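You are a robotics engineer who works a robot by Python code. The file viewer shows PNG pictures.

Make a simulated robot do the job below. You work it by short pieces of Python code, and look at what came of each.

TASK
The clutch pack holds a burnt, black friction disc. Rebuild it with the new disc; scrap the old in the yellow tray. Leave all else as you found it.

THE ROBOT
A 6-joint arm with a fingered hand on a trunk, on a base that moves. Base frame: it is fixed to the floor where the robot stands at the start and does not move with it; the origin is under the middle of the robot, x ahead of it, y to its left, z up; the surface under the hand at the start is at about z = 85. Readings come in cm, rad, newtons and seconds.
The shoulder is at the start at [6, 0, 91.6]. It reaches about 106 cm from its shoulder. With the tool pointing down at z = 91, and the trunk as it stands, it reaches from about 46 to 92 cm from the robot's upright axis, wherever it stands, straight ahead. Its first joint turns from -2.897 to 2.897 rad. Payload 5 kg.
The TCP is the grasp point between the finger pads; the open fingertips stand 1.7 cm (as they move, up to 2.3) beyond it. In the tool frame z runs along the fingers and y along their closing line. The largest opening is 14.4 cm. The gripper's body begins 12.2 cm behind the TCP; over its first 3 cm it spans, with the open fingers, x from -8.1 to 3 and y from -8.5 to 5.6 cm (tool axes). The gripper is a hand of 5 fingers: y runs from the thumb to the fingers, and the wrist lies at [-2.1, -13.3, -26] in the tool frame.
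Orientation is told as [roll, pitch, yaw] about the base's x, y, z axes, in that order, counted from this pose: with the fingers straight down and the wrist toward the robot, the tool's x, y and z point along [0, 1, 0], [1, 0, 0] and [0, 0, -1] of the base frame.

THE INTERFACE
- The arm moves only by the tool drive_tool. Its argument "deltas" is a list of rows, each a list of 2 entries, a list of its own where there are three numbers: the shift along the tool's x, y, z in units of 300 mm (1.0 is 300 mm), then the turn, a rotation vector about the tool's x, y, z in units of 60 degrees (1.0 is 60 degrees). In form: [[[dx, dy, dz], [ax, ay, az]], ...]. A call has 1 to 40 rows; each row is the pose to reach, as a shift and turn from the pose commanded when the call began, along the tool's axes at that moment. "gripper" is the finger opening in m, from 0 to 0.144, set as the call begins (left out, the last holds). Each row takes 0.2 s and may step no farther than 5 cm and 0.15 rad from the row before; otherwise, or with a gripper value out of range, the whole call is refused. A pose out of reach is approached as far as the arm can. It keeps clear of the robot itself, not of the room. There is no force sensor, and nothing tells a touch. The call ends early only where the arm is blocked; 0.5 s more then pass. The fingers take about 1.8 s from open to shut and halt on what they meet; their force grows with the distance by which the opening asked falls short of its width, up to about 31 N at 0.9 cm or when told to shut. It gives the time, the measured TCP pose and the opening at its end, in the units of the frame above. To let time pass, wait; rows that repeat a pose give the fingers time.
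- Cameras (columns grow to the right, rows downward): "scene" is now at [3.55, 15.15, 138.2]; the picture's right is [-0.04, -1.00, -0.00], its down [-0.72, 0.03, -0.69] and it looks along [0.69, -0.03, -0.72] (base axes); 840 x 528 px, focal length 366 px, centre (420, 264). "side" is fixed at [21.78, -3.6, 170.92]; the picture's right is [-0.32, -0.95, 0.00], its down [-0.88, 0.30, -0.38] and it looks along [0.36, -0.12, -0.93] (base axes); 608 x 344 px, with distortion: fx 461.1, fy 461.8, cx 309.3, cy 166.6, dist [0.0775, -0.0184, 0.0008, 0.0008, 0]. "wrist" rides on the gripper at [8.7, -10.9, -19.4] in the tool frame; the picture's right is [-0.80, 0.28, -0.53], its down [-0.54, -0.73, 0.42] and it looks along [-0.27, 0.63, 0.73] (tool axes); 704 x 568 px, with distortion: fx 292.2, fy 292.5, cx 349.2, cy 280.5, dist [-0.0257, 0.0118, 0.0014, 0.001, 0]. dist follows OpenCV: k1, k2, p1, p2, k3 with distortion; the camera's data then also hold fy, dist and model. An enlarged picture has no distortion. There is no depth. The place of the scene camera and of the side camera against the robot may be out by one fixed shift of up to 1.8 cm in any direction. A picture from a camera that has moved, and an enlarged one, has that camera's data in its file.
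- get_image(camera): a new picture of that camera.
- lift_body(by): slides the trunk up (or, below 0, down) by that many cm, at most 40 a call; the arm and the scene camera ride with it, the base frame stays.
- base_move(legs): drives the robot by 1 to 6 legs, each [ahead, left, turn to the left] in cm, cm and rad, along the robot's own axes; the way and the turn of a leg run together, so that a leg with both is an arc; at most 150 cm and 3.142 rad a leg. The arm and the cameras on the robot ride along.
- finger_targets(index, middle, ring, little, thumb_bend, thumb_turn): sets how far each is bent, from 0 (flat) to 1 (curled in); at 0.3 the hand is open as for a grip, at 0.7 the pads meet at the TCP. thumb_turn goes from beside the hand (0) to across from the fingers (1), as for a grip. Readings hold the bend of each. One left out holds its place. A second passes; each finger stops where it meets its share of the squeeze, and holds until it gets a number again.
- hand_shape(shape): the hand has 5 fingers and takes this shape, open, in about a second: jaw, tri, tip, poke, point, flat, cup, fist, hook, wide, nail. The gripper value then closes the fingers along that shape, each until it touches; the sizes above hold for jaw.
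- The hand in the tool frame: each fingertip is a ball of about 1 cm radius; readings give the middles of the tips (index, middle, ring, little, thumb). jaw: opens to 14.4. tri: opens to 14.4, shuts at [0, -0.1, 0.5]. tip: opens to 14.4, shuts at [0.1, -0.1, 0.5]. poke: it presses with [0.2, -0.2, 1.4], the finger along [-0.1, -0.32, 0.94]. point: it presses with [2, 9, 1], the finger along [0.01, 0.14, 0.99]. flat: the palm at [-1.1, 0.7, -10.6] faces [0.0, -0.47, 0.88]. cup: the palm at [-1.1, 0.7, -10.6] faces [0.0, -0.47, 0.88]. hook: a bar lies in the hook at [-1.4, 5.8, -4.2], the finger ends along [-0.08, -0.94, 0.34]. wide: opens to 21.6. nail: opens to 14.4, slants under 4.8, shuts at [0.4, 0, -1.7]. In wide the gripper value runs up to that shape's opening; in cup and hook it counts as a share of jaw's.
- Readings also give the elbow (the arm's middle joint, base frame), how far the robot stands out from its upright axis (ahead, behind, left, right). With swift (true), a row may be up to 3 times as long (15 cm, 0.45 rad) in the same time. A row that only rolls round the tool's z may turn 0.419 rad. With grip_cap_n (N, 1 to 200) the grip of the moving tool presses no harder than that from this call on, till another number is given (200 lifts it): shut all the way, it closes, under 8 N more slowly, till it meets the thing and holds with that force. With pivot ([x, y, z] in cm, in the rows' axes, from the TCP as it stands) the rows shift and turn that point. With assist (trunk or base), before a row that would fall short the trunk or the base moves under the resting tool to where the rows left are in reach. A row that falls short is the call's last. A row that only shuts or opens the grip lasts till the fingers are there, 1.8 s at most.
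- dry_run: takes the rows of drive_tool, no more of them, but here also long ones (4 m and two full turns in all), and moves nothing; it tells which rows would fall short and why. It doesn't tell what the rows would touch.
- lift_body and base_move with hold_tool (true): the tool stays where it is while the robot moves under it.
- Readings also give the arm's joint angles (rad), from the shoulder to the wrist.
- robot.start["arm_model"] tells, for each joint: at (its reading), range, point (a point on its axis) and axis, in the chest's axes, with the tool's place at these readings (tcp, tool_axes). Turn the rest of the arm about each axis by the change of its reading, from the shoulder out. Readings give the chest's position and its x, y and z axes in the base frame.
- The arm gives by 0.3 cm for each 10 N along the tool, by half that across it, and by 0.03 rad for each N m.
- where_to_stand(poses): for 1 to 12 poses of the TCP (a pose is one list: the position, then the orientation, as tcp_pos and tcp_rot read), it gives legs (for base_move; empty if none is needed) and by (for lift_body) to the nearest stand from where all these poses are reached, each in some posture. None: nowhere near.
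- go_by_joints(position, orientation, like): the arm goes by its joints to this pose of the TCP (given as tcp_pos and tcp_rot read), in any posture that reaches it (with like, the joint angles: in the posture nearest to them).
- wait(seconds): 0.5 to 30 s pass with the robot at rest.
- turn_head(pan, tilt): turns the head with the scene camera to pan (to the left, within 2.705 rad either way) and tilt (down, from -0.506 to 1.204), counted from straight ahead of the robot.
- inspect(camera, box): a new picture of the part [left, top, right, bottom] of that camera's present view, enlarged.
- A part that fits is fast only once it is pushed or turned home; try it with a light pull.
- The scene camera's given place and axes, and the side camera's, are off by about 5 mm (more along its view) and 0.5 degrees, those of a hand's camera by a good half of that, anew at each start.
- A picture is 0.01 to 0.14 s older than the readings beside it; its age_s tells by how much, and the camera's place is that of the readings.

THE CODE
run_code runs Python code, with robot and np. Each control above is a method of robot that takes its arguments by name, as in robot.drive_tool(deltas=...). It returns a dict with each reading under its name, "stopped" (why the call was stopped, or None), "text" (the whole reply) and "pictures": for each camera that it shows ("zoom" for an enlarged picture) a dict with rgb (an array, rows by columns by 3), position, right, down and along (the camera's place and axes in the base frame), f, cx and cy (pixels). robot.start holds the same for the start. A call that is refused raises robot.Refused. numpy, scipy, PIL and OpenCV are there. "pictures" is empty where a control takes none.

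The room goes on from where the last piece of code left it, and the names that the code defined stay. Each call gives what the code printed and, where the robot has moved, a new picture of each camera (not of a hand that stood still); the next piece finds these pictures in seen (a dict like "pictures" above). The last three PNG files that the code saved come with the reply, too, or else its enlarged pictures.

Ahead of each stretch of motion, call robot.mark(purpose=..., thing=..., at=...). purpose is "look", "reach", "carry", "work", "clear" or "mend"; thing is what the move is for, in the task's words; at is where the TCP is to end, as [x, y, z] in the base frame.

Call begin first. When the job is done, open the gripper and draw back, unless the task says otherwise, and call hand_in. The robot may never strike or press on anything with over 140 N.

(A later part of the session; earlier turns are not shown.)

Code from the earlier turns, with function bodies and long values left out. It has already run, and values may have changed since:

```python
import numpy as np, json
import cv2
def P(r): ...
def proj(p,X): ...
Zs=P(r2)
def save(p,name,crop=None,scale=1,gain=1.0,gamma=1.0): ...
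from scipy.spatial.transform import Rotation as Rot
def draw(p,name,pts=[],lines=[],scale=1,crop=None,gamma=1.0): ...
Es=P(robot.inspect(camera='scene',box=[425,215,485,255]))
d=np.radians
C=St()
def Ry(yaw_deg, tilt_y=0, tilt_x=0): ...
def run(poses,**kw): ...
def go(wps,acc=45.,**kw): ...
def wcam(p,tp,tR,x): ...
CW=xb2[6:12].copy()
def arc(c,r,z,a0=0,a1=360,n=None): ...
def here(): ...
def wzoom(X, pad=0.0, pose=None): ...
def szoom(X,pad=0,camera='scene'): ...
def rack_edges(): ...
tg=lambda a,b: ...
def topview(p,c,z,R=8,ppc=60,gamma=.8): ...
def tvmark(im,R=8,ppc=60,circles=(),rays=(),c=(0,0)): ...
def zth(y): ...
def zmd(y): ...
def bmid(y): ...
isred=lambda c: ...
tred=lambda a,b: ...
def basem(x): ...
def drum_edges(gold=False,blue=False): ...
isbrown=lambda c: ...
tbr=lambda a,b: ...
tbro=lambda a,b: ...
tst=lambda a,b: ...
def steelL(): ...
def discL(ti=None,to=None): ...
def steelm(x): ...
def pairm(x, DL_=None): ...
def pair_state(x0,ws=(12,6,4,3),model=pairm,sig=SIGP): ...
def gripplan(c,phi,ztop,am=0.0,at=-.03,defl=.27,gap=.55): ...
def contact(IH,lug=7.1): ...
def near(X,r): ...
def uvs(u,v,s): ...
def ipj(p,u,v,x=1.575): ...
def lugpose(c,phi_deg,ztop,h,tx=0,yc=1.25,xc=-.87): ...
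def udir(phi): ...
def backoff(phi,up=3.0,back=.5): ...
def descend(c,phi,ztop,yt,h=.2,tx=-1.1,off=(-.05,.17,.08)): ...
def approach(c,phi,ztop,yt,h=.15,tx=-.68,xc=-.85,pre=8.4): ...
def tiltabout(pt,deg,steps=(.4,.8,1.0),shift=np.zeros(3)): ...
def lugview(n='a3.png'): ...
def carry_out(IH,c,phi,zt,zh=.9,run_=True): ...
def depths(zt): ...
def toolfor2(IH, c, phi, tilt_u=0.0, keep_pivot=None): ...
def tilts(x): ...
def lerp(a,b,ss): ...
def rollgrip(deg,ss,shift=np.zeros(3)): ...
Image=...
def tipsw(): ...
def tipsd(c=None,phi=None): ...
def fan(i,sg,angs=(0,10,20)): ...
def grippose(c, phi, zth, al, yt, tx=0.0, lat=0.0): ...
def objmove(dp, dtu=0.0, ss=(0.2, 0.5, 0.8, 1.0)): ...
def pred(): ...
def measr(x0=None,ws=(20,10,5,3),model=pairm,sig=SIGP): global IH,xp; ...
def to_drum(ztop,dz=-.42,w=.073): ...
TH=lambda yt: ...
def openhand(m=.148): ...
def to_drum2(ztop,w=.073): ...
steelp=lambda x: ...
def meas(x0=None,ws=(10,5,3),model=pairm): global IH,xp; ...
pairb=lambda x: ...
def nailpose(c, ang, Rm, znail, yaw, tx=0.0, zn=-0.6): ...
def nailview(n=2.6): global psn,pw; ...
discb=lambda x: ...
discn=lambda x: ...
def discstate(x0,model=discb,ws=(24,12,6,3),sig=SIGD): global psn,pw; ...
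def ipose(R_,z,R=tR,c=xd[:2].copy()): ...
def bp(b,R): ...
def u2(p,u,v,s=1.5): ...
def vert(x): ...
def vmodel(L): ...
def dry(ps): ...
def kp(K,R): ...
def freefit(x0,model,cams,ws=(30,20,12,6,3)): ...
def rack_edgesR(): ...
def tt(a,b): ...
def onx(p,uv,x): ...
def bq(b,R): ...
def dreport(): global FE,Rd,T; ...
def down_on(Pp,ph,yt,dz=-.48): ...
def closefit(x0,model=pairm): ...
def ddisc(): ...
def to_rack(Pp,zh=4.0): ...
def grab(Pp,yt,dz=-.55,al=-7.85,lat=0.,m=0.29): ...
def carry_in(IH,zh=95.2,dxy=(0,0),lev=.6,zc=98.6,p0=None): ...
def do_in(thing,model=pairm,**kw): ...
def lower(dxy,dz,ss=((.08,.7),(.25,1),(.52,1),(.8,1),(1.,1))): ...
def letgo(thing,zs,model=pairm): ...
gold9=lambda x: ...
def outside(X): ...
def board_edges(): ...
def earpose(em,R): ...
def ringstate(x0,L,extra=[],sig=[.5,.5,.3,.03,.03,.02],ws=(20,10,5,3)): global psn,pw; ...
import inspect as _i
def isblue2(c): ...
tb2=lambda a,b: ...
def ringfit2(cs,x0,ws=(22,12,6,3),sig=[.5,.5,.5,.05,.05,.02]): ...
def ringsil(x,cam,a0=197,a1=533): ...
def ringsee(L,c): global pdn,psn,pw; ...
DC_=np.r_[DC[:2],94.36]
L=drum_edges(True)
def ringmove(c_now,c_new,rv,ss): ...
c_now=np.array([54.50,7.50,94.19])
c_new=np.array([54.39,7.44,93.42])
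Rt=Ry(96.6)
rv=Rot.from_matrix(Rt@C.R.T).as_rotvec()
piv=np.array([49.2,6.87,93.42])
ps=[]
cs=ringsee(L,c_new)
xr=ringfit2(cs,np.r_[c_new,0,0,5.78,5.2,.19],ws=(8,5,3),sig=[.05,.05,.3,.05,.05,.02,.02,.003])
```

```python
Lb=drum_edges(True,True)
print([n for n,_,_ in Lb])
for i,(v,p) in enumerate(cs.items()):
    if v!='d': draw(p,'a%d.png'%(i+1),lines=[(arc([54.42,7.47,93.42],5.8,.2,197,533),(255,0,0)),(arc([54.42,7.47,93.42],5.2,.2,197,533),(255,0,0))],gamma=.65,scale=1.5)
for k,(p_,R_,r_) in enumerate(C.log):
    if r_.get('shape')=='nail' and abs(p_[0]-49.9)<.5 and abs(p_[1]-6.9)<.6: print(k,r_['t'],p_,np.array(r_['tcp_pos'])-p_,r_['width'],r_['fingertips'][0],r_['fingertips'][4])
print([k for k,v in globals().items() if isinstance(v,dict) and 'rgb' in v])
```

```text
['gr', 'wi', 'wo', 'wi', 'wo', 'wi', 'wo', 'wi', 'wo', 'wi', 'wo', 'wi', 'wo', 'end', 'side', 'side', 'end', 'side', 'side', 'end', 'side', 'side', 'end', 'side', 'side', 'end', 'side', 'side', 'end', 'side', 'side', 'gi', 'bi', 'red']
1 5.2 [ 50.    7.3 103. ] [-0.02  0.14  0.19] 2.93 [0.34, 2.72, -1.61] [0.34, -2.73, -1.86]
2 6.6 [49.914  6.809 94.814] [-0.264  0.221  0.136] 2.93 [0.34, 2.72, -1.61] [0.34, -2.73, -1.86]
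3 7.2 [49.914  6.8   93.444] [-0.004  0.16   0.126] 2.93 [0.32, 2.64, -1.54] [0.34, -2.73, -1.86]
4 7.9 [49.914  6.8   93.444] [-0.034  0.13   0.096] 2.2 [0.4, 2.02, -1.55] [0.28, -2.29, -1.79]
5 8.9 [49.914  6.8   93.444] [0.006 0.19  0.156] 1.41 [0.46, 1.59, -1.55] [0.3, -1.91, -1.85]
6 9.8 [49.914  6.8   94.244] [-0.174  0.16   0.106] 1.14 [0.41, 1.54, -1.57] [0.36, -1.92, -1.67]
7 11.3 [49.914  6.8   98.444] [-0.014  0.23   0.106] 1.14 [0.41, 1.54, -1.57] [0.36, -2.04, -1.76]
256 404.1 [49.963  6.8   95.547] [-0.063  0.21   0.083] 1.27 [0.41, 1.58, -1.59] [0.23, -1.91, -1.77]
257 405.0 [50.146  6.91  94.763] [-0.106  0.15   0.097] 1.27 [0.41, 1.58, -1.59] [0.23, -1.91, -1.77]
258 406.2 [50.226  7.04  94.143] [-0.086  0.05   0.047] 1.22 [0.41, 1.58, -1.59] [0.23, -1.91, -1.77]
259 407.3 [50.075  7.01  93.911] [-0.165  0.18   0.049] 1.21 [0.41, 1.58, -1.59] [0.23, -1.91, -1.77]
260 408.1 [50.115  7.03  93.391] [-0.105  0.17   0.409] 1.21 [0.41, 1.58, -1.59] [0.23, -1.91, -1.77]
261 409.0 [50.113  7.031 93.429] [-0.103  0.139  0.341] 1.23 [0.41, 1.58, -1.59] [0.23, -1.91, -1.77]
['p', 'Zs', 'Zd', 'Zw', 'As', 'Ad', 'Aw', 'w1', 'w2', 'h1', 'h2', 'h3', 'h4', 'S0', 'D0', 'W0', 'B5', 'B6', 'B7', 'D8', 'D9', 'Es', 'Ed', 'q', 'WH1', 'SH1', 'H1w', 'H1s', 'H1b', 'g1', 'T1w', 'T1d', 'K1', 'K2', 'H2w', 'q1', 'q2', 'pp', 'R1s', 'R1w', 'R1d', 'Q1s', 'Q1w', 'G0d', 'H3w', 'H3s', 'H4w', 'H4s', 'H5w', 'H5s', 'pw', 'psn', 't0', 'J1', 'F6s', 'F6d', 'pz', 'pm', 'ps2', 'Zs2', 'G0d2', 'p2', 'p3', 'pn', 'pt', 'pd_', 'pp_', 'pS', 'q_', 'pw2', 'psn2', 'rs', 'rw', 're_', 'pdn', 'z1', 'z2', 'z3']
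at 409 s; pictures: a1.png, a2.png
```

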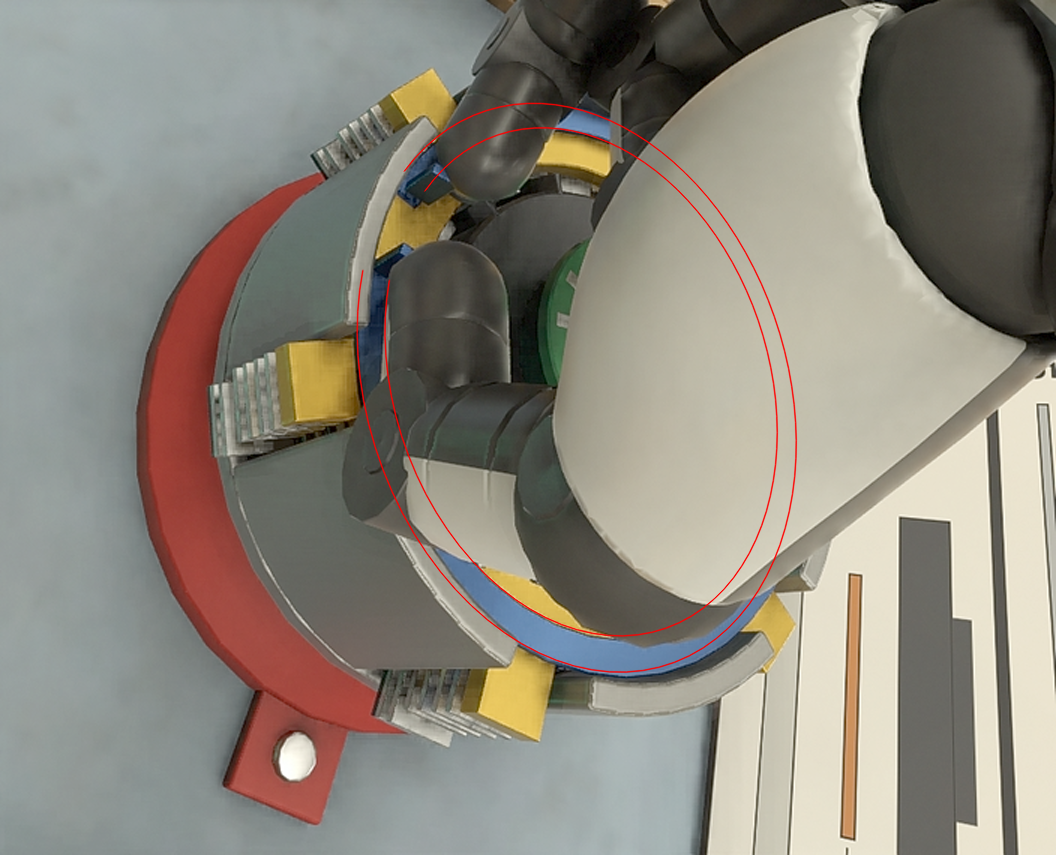

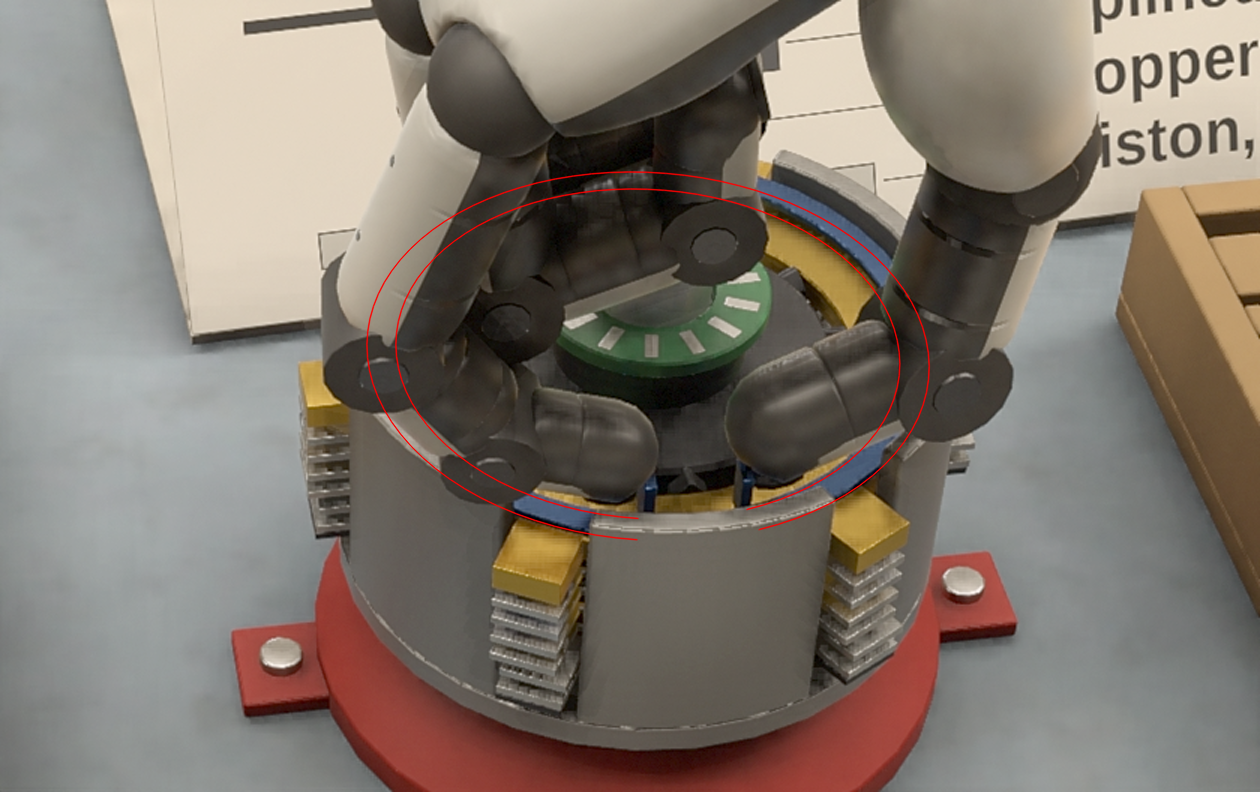

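```python
def warp_to(p,ref,X0):
    # same camera place assumed: re-project picture p into ref's view
    H,Wd=np.array(ref['rgb']).shape[:2];u,v=np.meshgrid(np.arange(Wd),np.arange(H))
    dirs=((u-ref['cx'])/ref['f'])[...,None]*np.array(ref['right'])+((v-ref['cy'])/ref.get('fy',ref['f']))[...,None]*np.array(ref['down'])+np.array(ref['along'])
    t=(np.array(X0)-ref['position'])@np.array(ref['along'])
    X=np.array(ref['position'])+dirs.reshape(-1,3)*t
    uv=proj(p,X).reshape(H,Wd,2).astype(np.float32)
    return cv2.remap(np.array(p['rgb']).astype(np.uint8),uv[...,0],uv[...,1],cv2.INTER_CUBIC)
for n in ['Zs','As','Es','H1s','R1s','Q1s','h1','h2','h3','h4','B5','B6','B7']:
    p=globals()[n];print(n,np.round(p['position'],1),round(p['f']),np.array(p['rgb']).shape,np.round(proj(p,DC_)))
```

```text
Zs [  3.6  15.2 138.2] 1935 (528, 840, 3) [[427. 173.]]
As [  3.6  15.2 138.2] 4299 (528, 840, 3) [[378. -84.]]
Es [  3.6  15.2 138.2] 4836 (528, 840, 3) [[372. 169.]]
H1s [  3.6  15.3 138.2] 2565 (528, 840, 3) [[363. 546.]]
R1s [  3.8  14.6 137.4] 2687 (528, 840, 3) [[418. 366.]]
Q1s [  3.8  14.6 137.4] 2036 (528, 840, 3) [[1696. -189.]]
h1 [ 31.1 -26.2 132.2] 1660 (570, 704, 3) [[-1893.  -552.]]
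h2 [ 31.1 -26.2 132.2] 1640 (570, 704, 3) [[-1498. -1558.]]
h3 [ 21.8  -3.6 170.9] 921 (346, 608, 3) [[-250.  317.]]
h4 [ 21.8  -3.6 170.9] 1792 (346, 608, 3) [[-943.  290.]]
B5 [  3.6  15.2 138.2] 1488 (528, 840, 3) [[1339.   -9.]]
B6 [  3.6  15.2 138.2] 1548 (528, 840, 3) [[890.  96.]]
B7 [  3.6  15.2 138.2] 1842 (528, 840, 3) [[-126.  165.]]
at 409 s; pictures: none, as the robot has not moved
```

```python
now=szoom(arc(DC_,6,0,-70,20),8)
ref=dict(now)
# raw geometry for both
nowraw=P(robot.inspect(camera='scene',box=[440,200,490,240]))
old=warp_to(Es,nowraw,[59,4,94])
im=np.r_[old,np.array(nowraw['rgb']).astype(np.uint8)]
Image.fromarray((255*(im/255.)**.65).astype(np.uint8)).save('a1.png')
nowraw=P(robot.inspect(camera='scene',box=[420,225,490,268]))
old=warp_to(Es,nowraw,[49,7,94])
im=np.r_[old,np.array(nowraw['rgb']).astype(np.uint8)]
Image.fromarray((255*(im/255.)**.65).astype(np.uint8)).save('a2.png')
save(Es,'a3.png',gamma=.65,scale=1.5)
```

```text
at 409 s; pictures: a1.png, a2.png, a3.png
```

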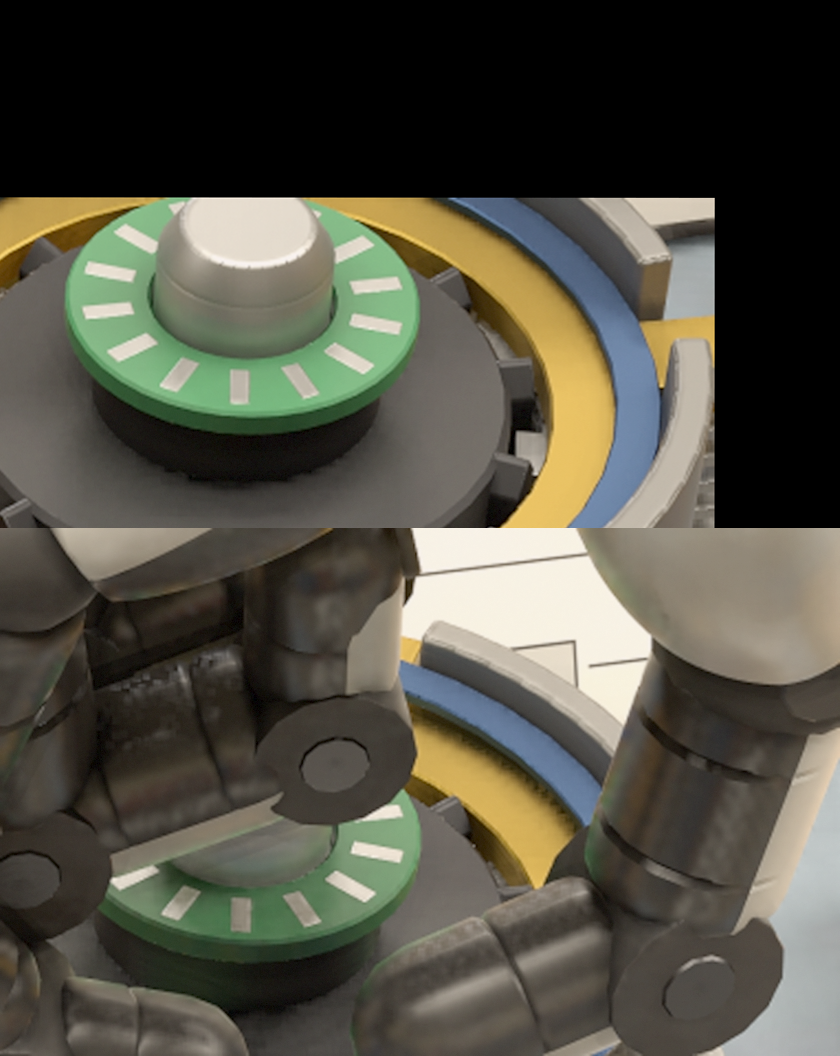

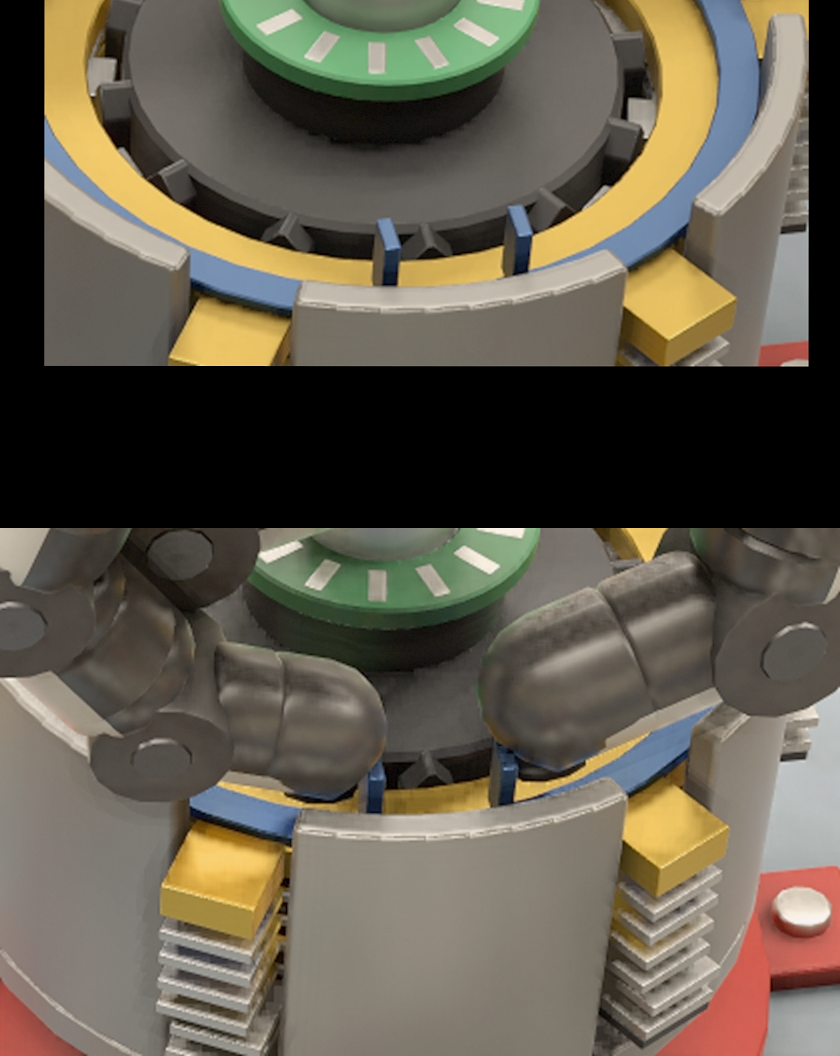

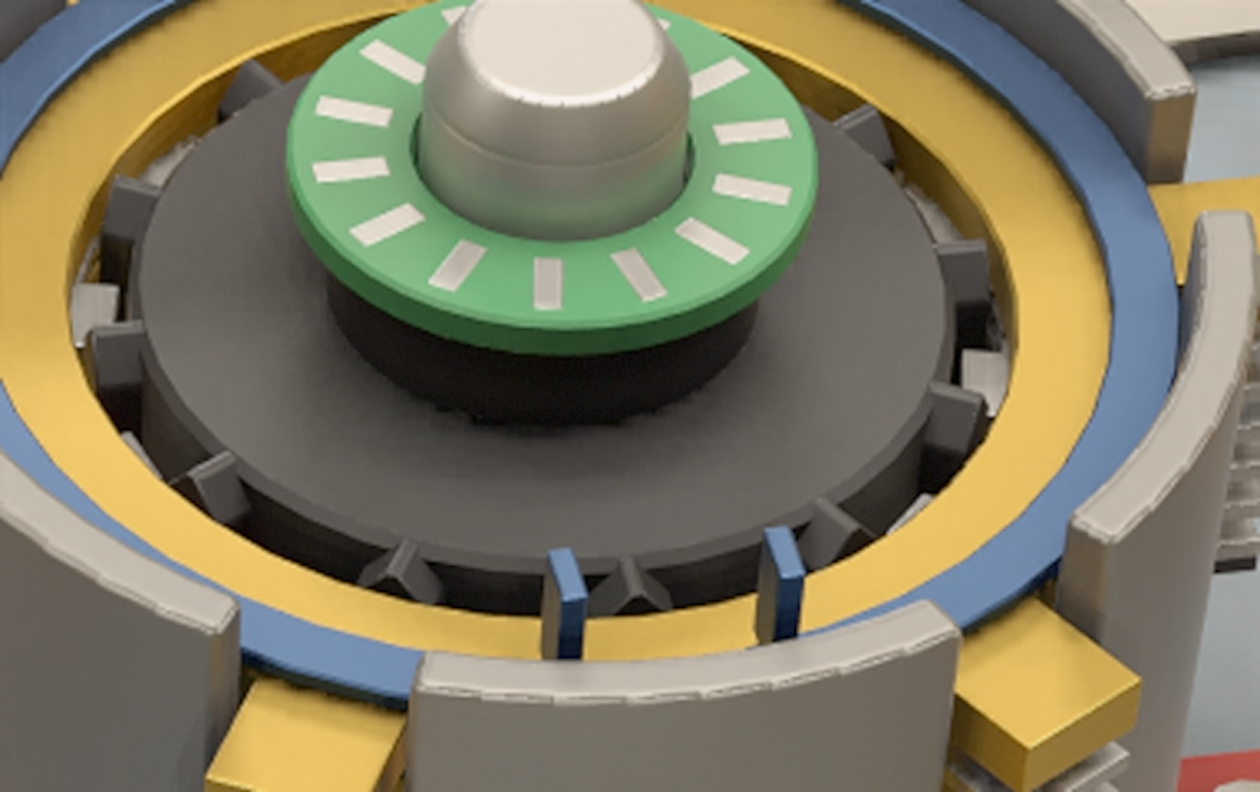

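```python
robot.mark(purpose='work',thing='snap ring',at=[float(v) for v in C.p+[0,0,-.45]])
lower([-.02,0],.45,ss=((.4,1),(.8,1),(1,1)))
def cmp2(tag=''):
    a=P(robot.inspect(camera='scene',box=[440,200,490,240]));b=P(robot.inspect(camera='scene',box=[420,225,490,268]))
    im=np.r_[np.array(a['rgb']),np.array(b['rgb'])].astype(np.uint8)
    return (255*(im/255.)**.65).astype(np.uint8)
imP=cmp2();Image.fromarray(imP).save('a1.png')
```

```text
t 409.8 stopped None cmd [50.093  7.031 92.979] read [49.97, 7.24, 93.58] dpos [-0.123  0.209  0.601] drot(mrad) [ 0.753 -1.193 -4.827] w 1.36
  tips [[0.41, 1.58, -1.59], [-1.18, -0.33, -8.21], [-3.63, -0.72, -9.31], [-5.29, -0.74, -10.07], [0.35, -1.97, -1.86]] bend [0.74, 1.0, 1.0, 1.0, 0.5, 1.0] q [0.119, 0.098, 0.0, 1.73, 0.049, 1.817, -2.475] chest [0.11, 0.05, 91.62]
at 410 s; pictures: scene, wrist, side, a1.png
```

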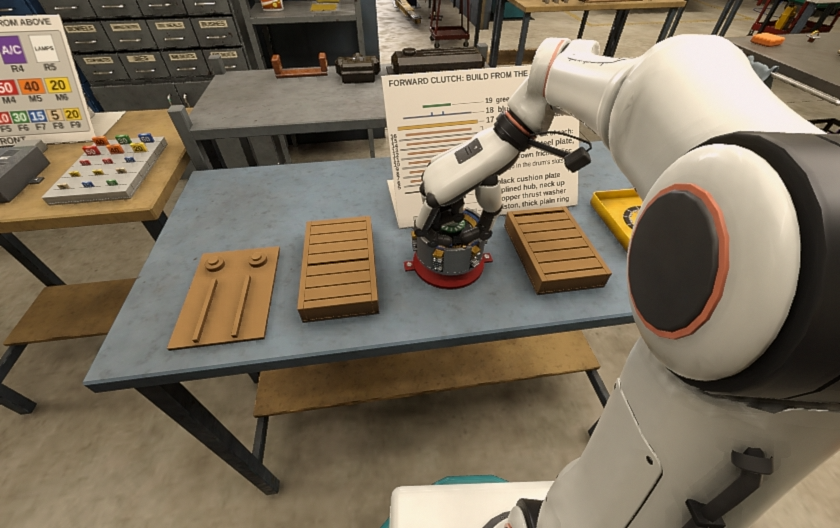

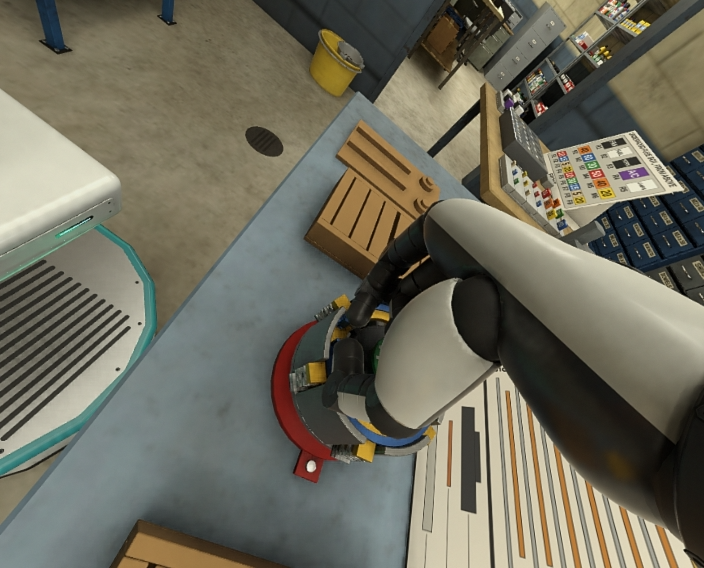

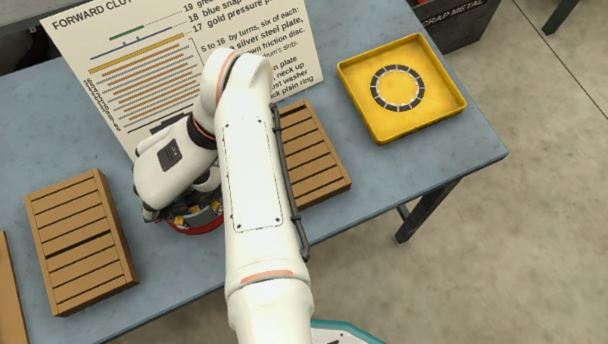

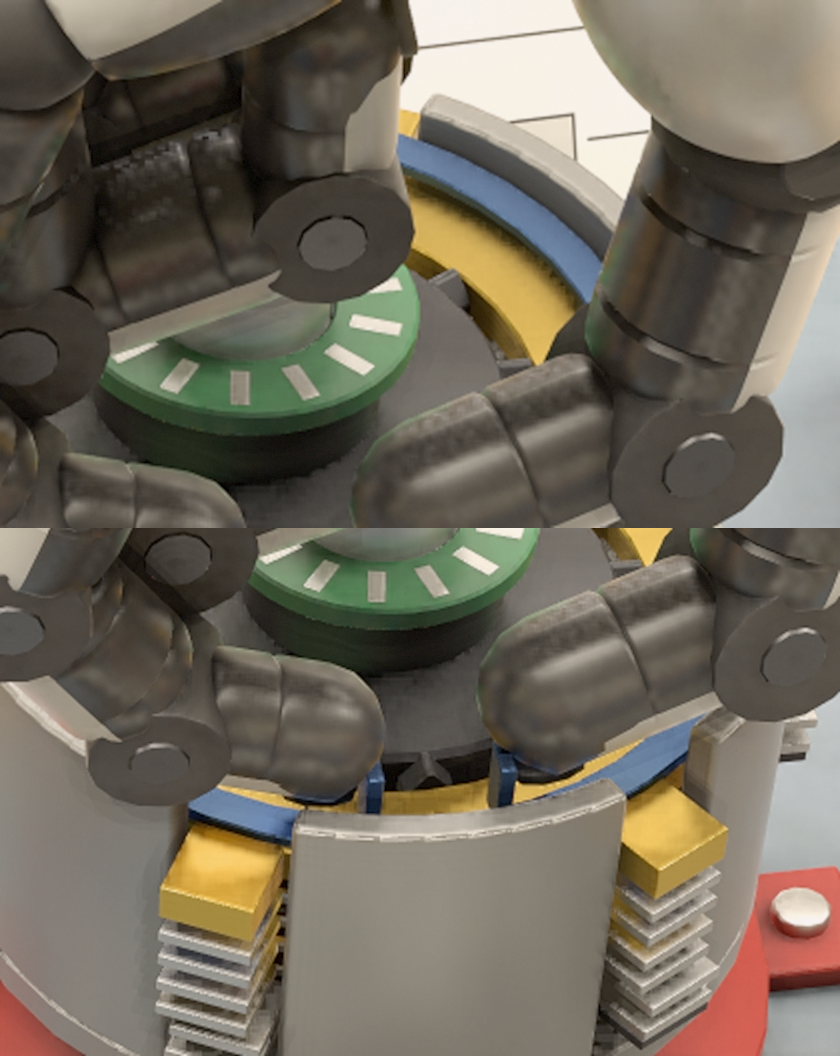

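```python
robot.mark(purpose='work',thing='snap ring',at=[float(v) for v in C.p+[0,0,.78]])
lower([0,0],-.78,ss=((.4,1),(.7,1),(.88,1),(1,1)))
imU=cmp2();Image.fromarray(np.concatenate([imP,imU],1)).save('a1.png')
```

```text
t 411.1 stopped None cmd [50.093  7.031 93.759] read [50.11, 7.17, 93.91] dpos [0.017 0.139 0.151] drot(mrad) [-2.342 -0.554 -0.834] w 1.28
  tips [[0.41, 1.58, -1.59], [-1.18, -0.33, -8.21], [-3.63, -0.72, -9.31], [-5.29, -0.74, -10.07], [0.29, -1.96, -1.79]] bend [0.73, 1.0, 1.0, 1.0, 0.5, 1.0] q [0.117, 0.098, 0.0, 1.723, 0.042, 1.826, -2.475] chest [0.15, 0.06, 91.6]
at 411 s; pictures: scene, wrist, side, a1.png
```

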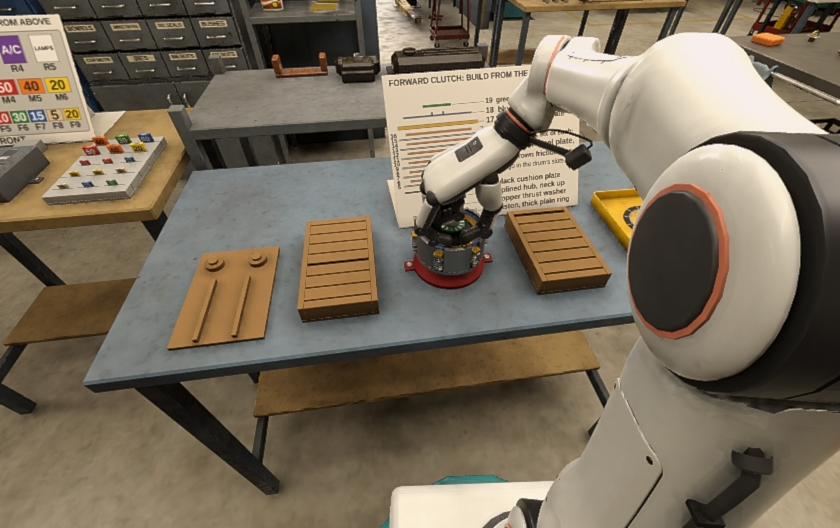

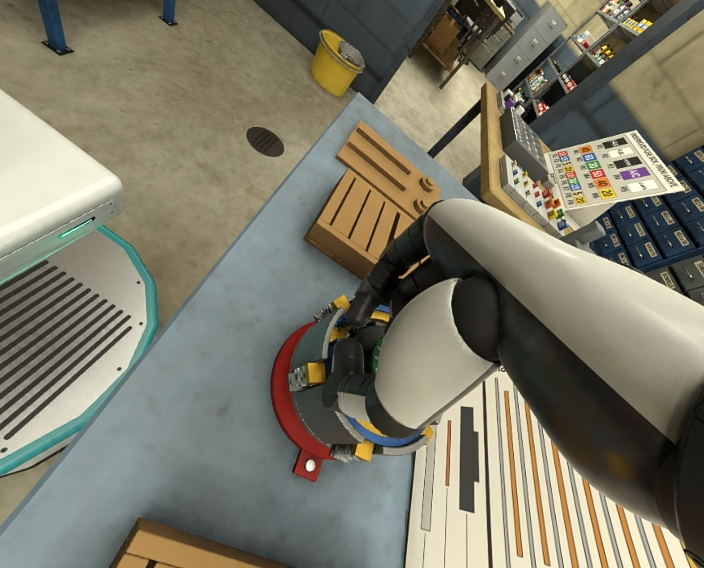

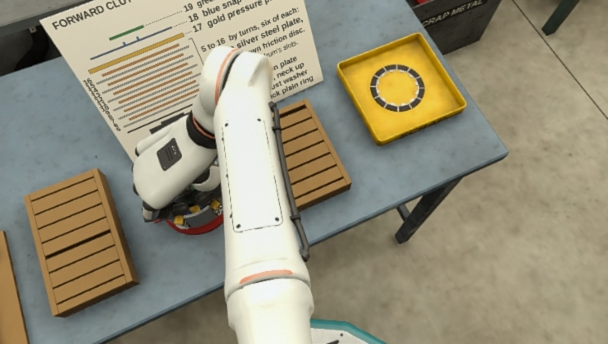

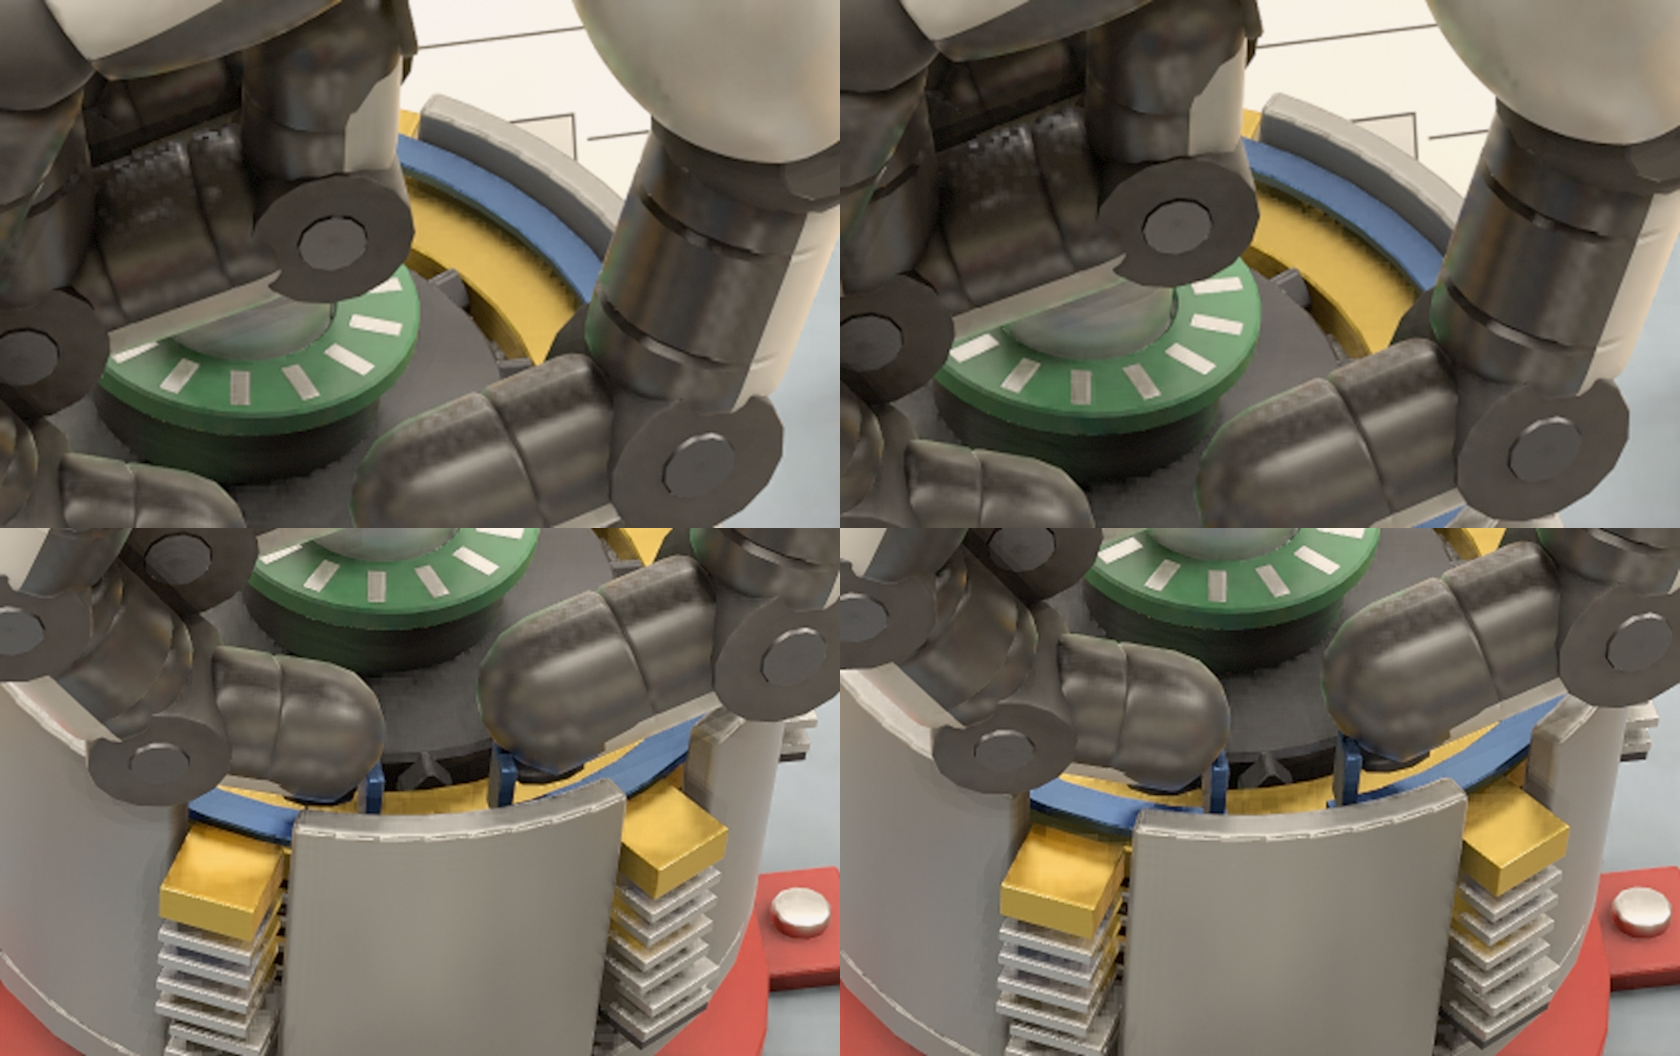

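```python
robot.mark(purpose='work',thing='snap ring',at=[float(v) for v in C.p+[-.12,-.05,-.45]])
lower([-.12,-.05],.45,ss=((0,.7),(.1,1),(.55,1),(1,1)))
imD=cmp2();Image.fromarray(np.concatenate([imP,imD],1)).save('a1.png')
```

```text
t 412.0 stopped None cmd [49.973  6.981 93.309] read [49.83, 7.05, 93.66] dpos [-0.143  0.069  0.351] drot(mrad) [ 0.754 -1.193 -3.827] w 1.29
  tips [[0.41, 1.58, -1.59], [-1.18, -0.33, -8.21], [-3.63, -0.72, -9.31], [-5.29, -0.74, -10.07], [0.29, -1.96, -1.79]] bend [0.73, 1.0, 1.0, 1.0, 0.5, 1.0] q [0.119, 0.096, 0.0, 1.731, 0.045, 1.82, -2.477] chest [0.14, 0.05, 91.62]
at 412 s; pictures: scene, wrist, side, a1.png
```

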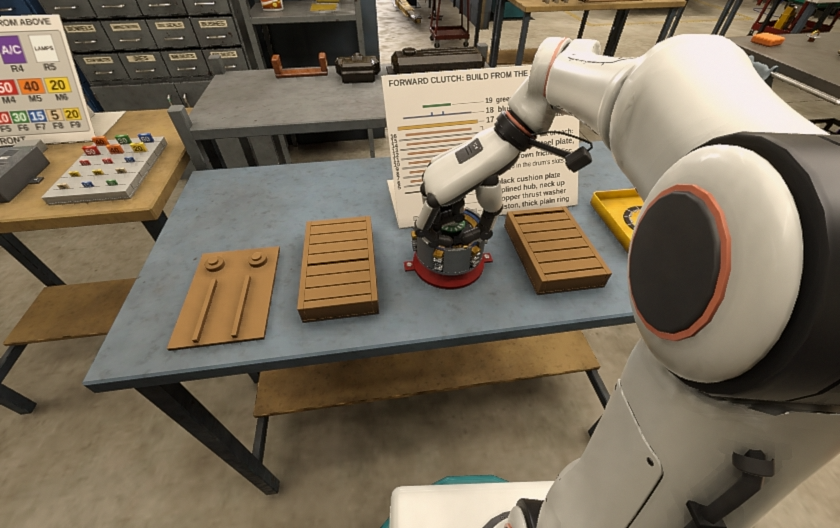

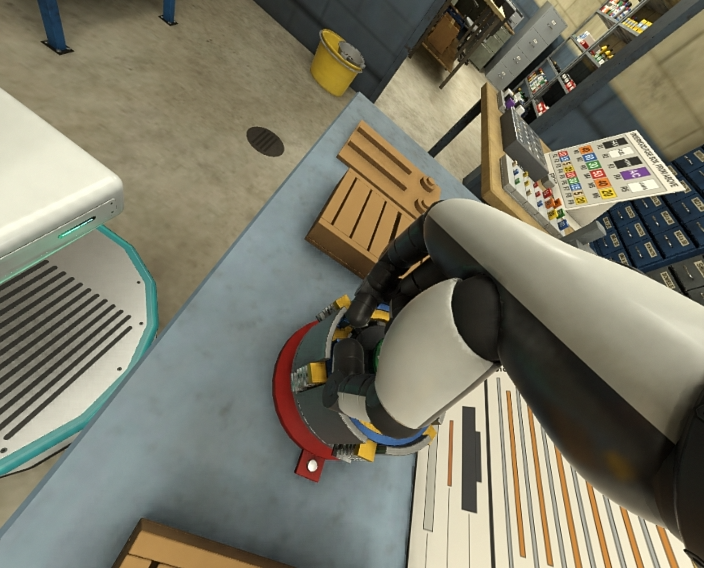

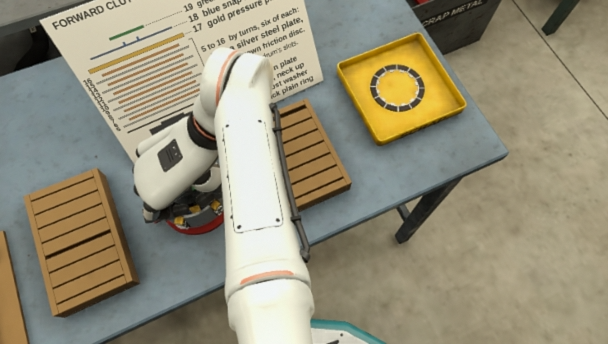

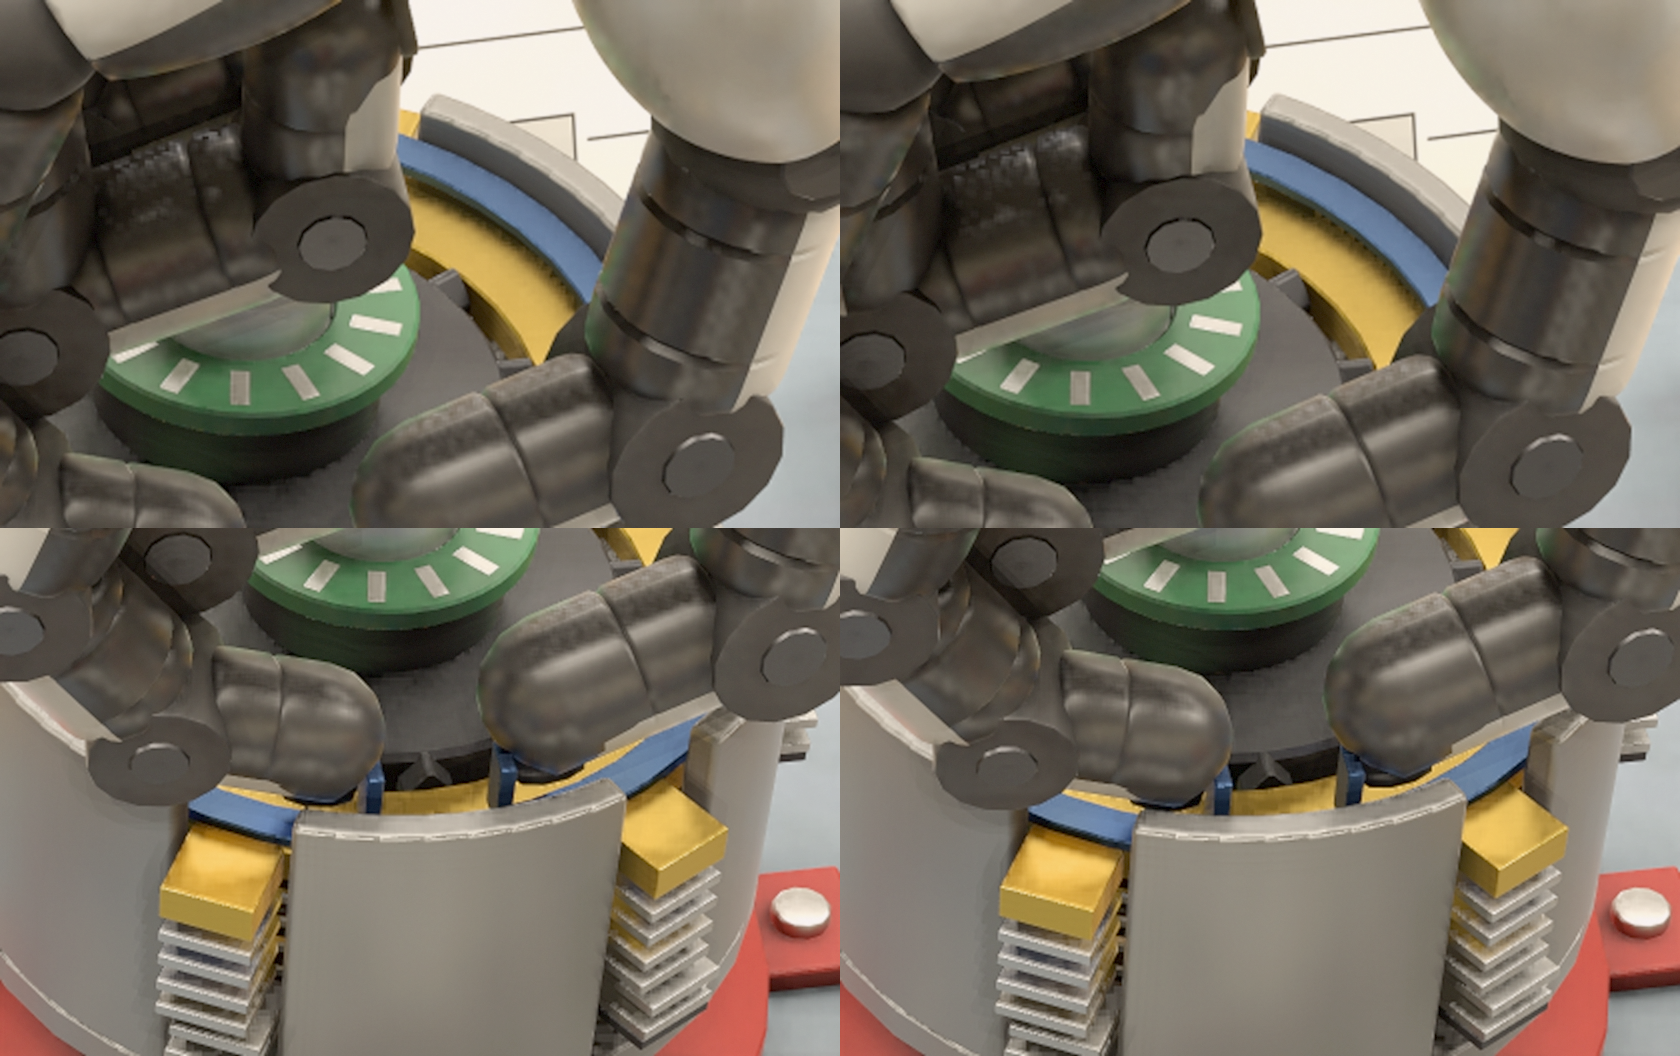

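```python
tp,tR=here()
z2=wcam(wzoom(arc(DC_,6,-.8,255,345),10),tp,tR,CW)
z1=wcam(wzoom(arc(DC_,5.3,-.8,85,125),8),tp,tR,CW)
save(z2,'a1.png',gamma=.65,scale=1.5);save(z1,'a2.png',gamma=.65,scale=1.5)
for n in ['Zw','Aw','w1','w2','H1w','H1b','g1','T1w','H2w','R1w','Q1w']:
    p=globals()[n];print(n,np.round(p['position'],1),round(p['f']),np.array(p['rgb']).shape,np.round(proj(p,DC_)))
save(Zs,'a3.png',gamma=.65,scale=3,crop=[300,80,560,260]) if 'crop' in _i.signature(save).parameters else None
```

```text
Zw [ 31.1 -26.2 132.2] 1088 (570, 704, 3) [[ 20. 173.]]
Aw [ 31.1 -26.2 132.2] 1815 (570, 704, 3) [[33. 36.]]
w1 [ 31.1 -26.2 132.2] 2973 (570, 704, 3) [[  54. -303.]]
w2 [ 31.1 -26.2 132.2] 3624 (570, 704, 3) [[-516. -306.]]
H1w [ 42.4  -4.5 122.5] 1099 (570, 704, 3) [[431. 256.]]
H1b [ 42.4  -4.5 122.5] 3290 (570, 704, 3) [[1066.  181.]]
g1 [ 42.4  -4.5 122.5] 4576 (570, 704, 3) [[1400.   46.]]
T1w [ 42.4  -4.5 122.5] 1848 (570, 704, 3) [[197. 653.]]
H2w [ 42.4  -5.1 114.3] 924 (570, 704, 3) [[405. 241.]]
R1w [ 42.3  -5.2 117.9] 1003 (570, 704, 3) [[300. 278.]]
Q1w [ 31.3  35.8 106.7] 826 (570, 704, 3) [[  378. -8811.]]
at 412 s; pictures: a1.png, a2.png, a3.png
```

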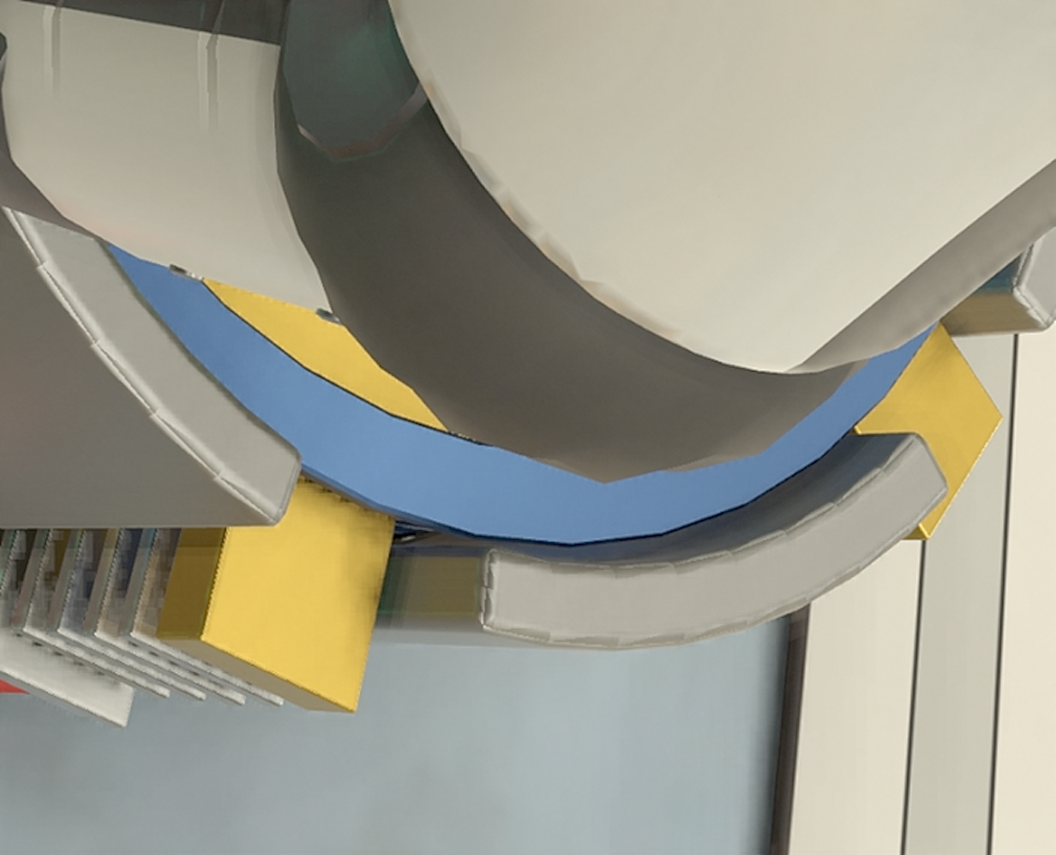

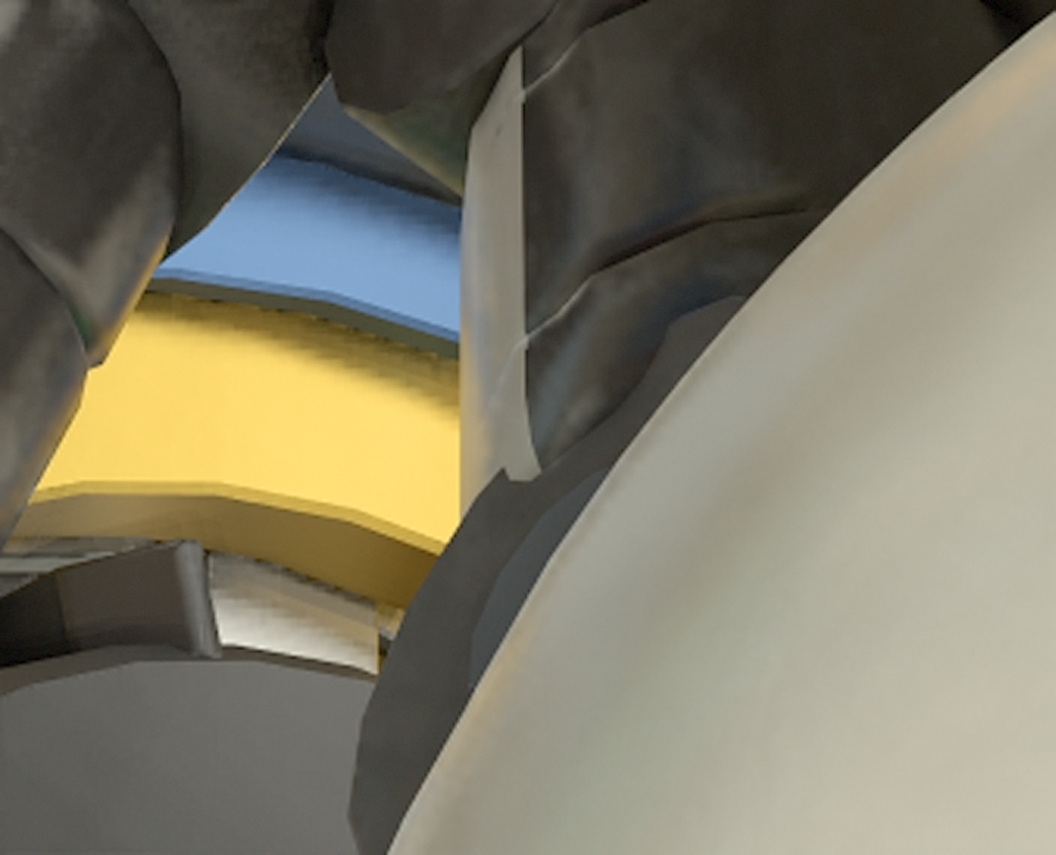

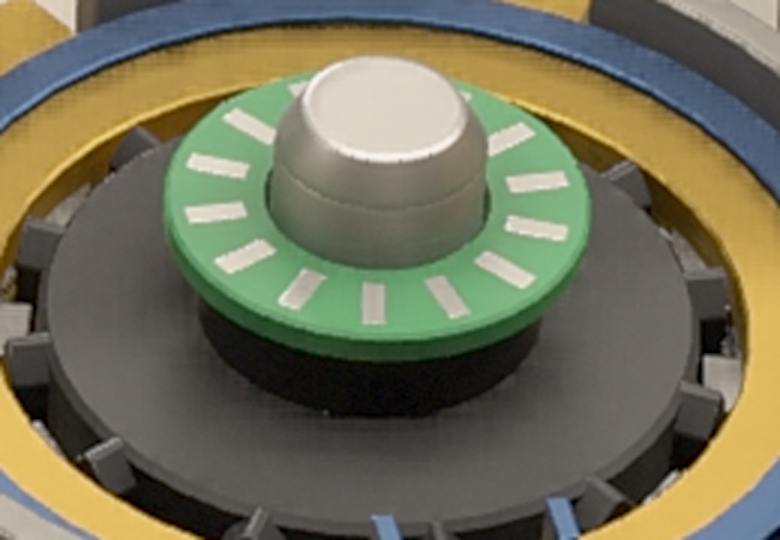

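```python
robot.mark(purpose='clear',thing='snap ring',at=[float(v) for v in C.p+[-1.5,0,9]])
run([(C.p+[0,0,.1],C.R),(C.p+[0,0,.2],C.R),(C.p+[0,0,.25],C.R)],gripper=0.032,grip_cap_n=200)
p0=C.p.copy()
if C.last['width']>2.3:
    go([(p0+[0,0,3],C.R,8,1.5),(p0+[-1.5,0,9],C.R,15,0)])
imR=cmp2();Image.fromarray(np.concatenate([imD,imR],1)).save('a1.png')
```

```text
t 413.1 stopped None cmd [49.973  6.981 93.559] read [49.97, 6.98, 93.55] dpos [-0.003 -0.001 -0.009] drot(mrad) [-1.349 -0.433 -3.835] w 2.98
  tips [[0.32, 2.58, -1.56], [-1.2, -0.48, -7.74], [-3.59, -0.9, -8.68], [-5.26, -1.0, -9.68], [0.27, -3.03, -1.71]] bend [0.71, 0.97, 0.99, 1.0, 0.48, 1.0] q [0.12, 0.094, 0.0, 1.731, 0.044, 1.822, -2.478] chest [0.15, 0.06, 91.6]
t 414.8 stopped None cmd [ 48.473   6.981 102.559] read [48.3, 6.94, 102.71] dpos [-0.173 -0.041  0.151] drot(mrad) [-0.356 -0.317 -3.835] w 3.26
  tips [[0.32, 2.7, -1.64], [-1.14, -0.64, -6.75], [-3.59, -1.0, -7.83], [-5.1, -1.25, -8.71], [0.34, -2.86, -1.77]] bend [0.71, 0.93, 0.95, 0.96, 0.48, 1.0] q [0.124, 0.037, 0.0, 1.58, -0.08, 2.068, -2.487] chest [0.15, 0.06, 91.6]
at 415 s; pictures: scene, wrist, side, a1.png
```

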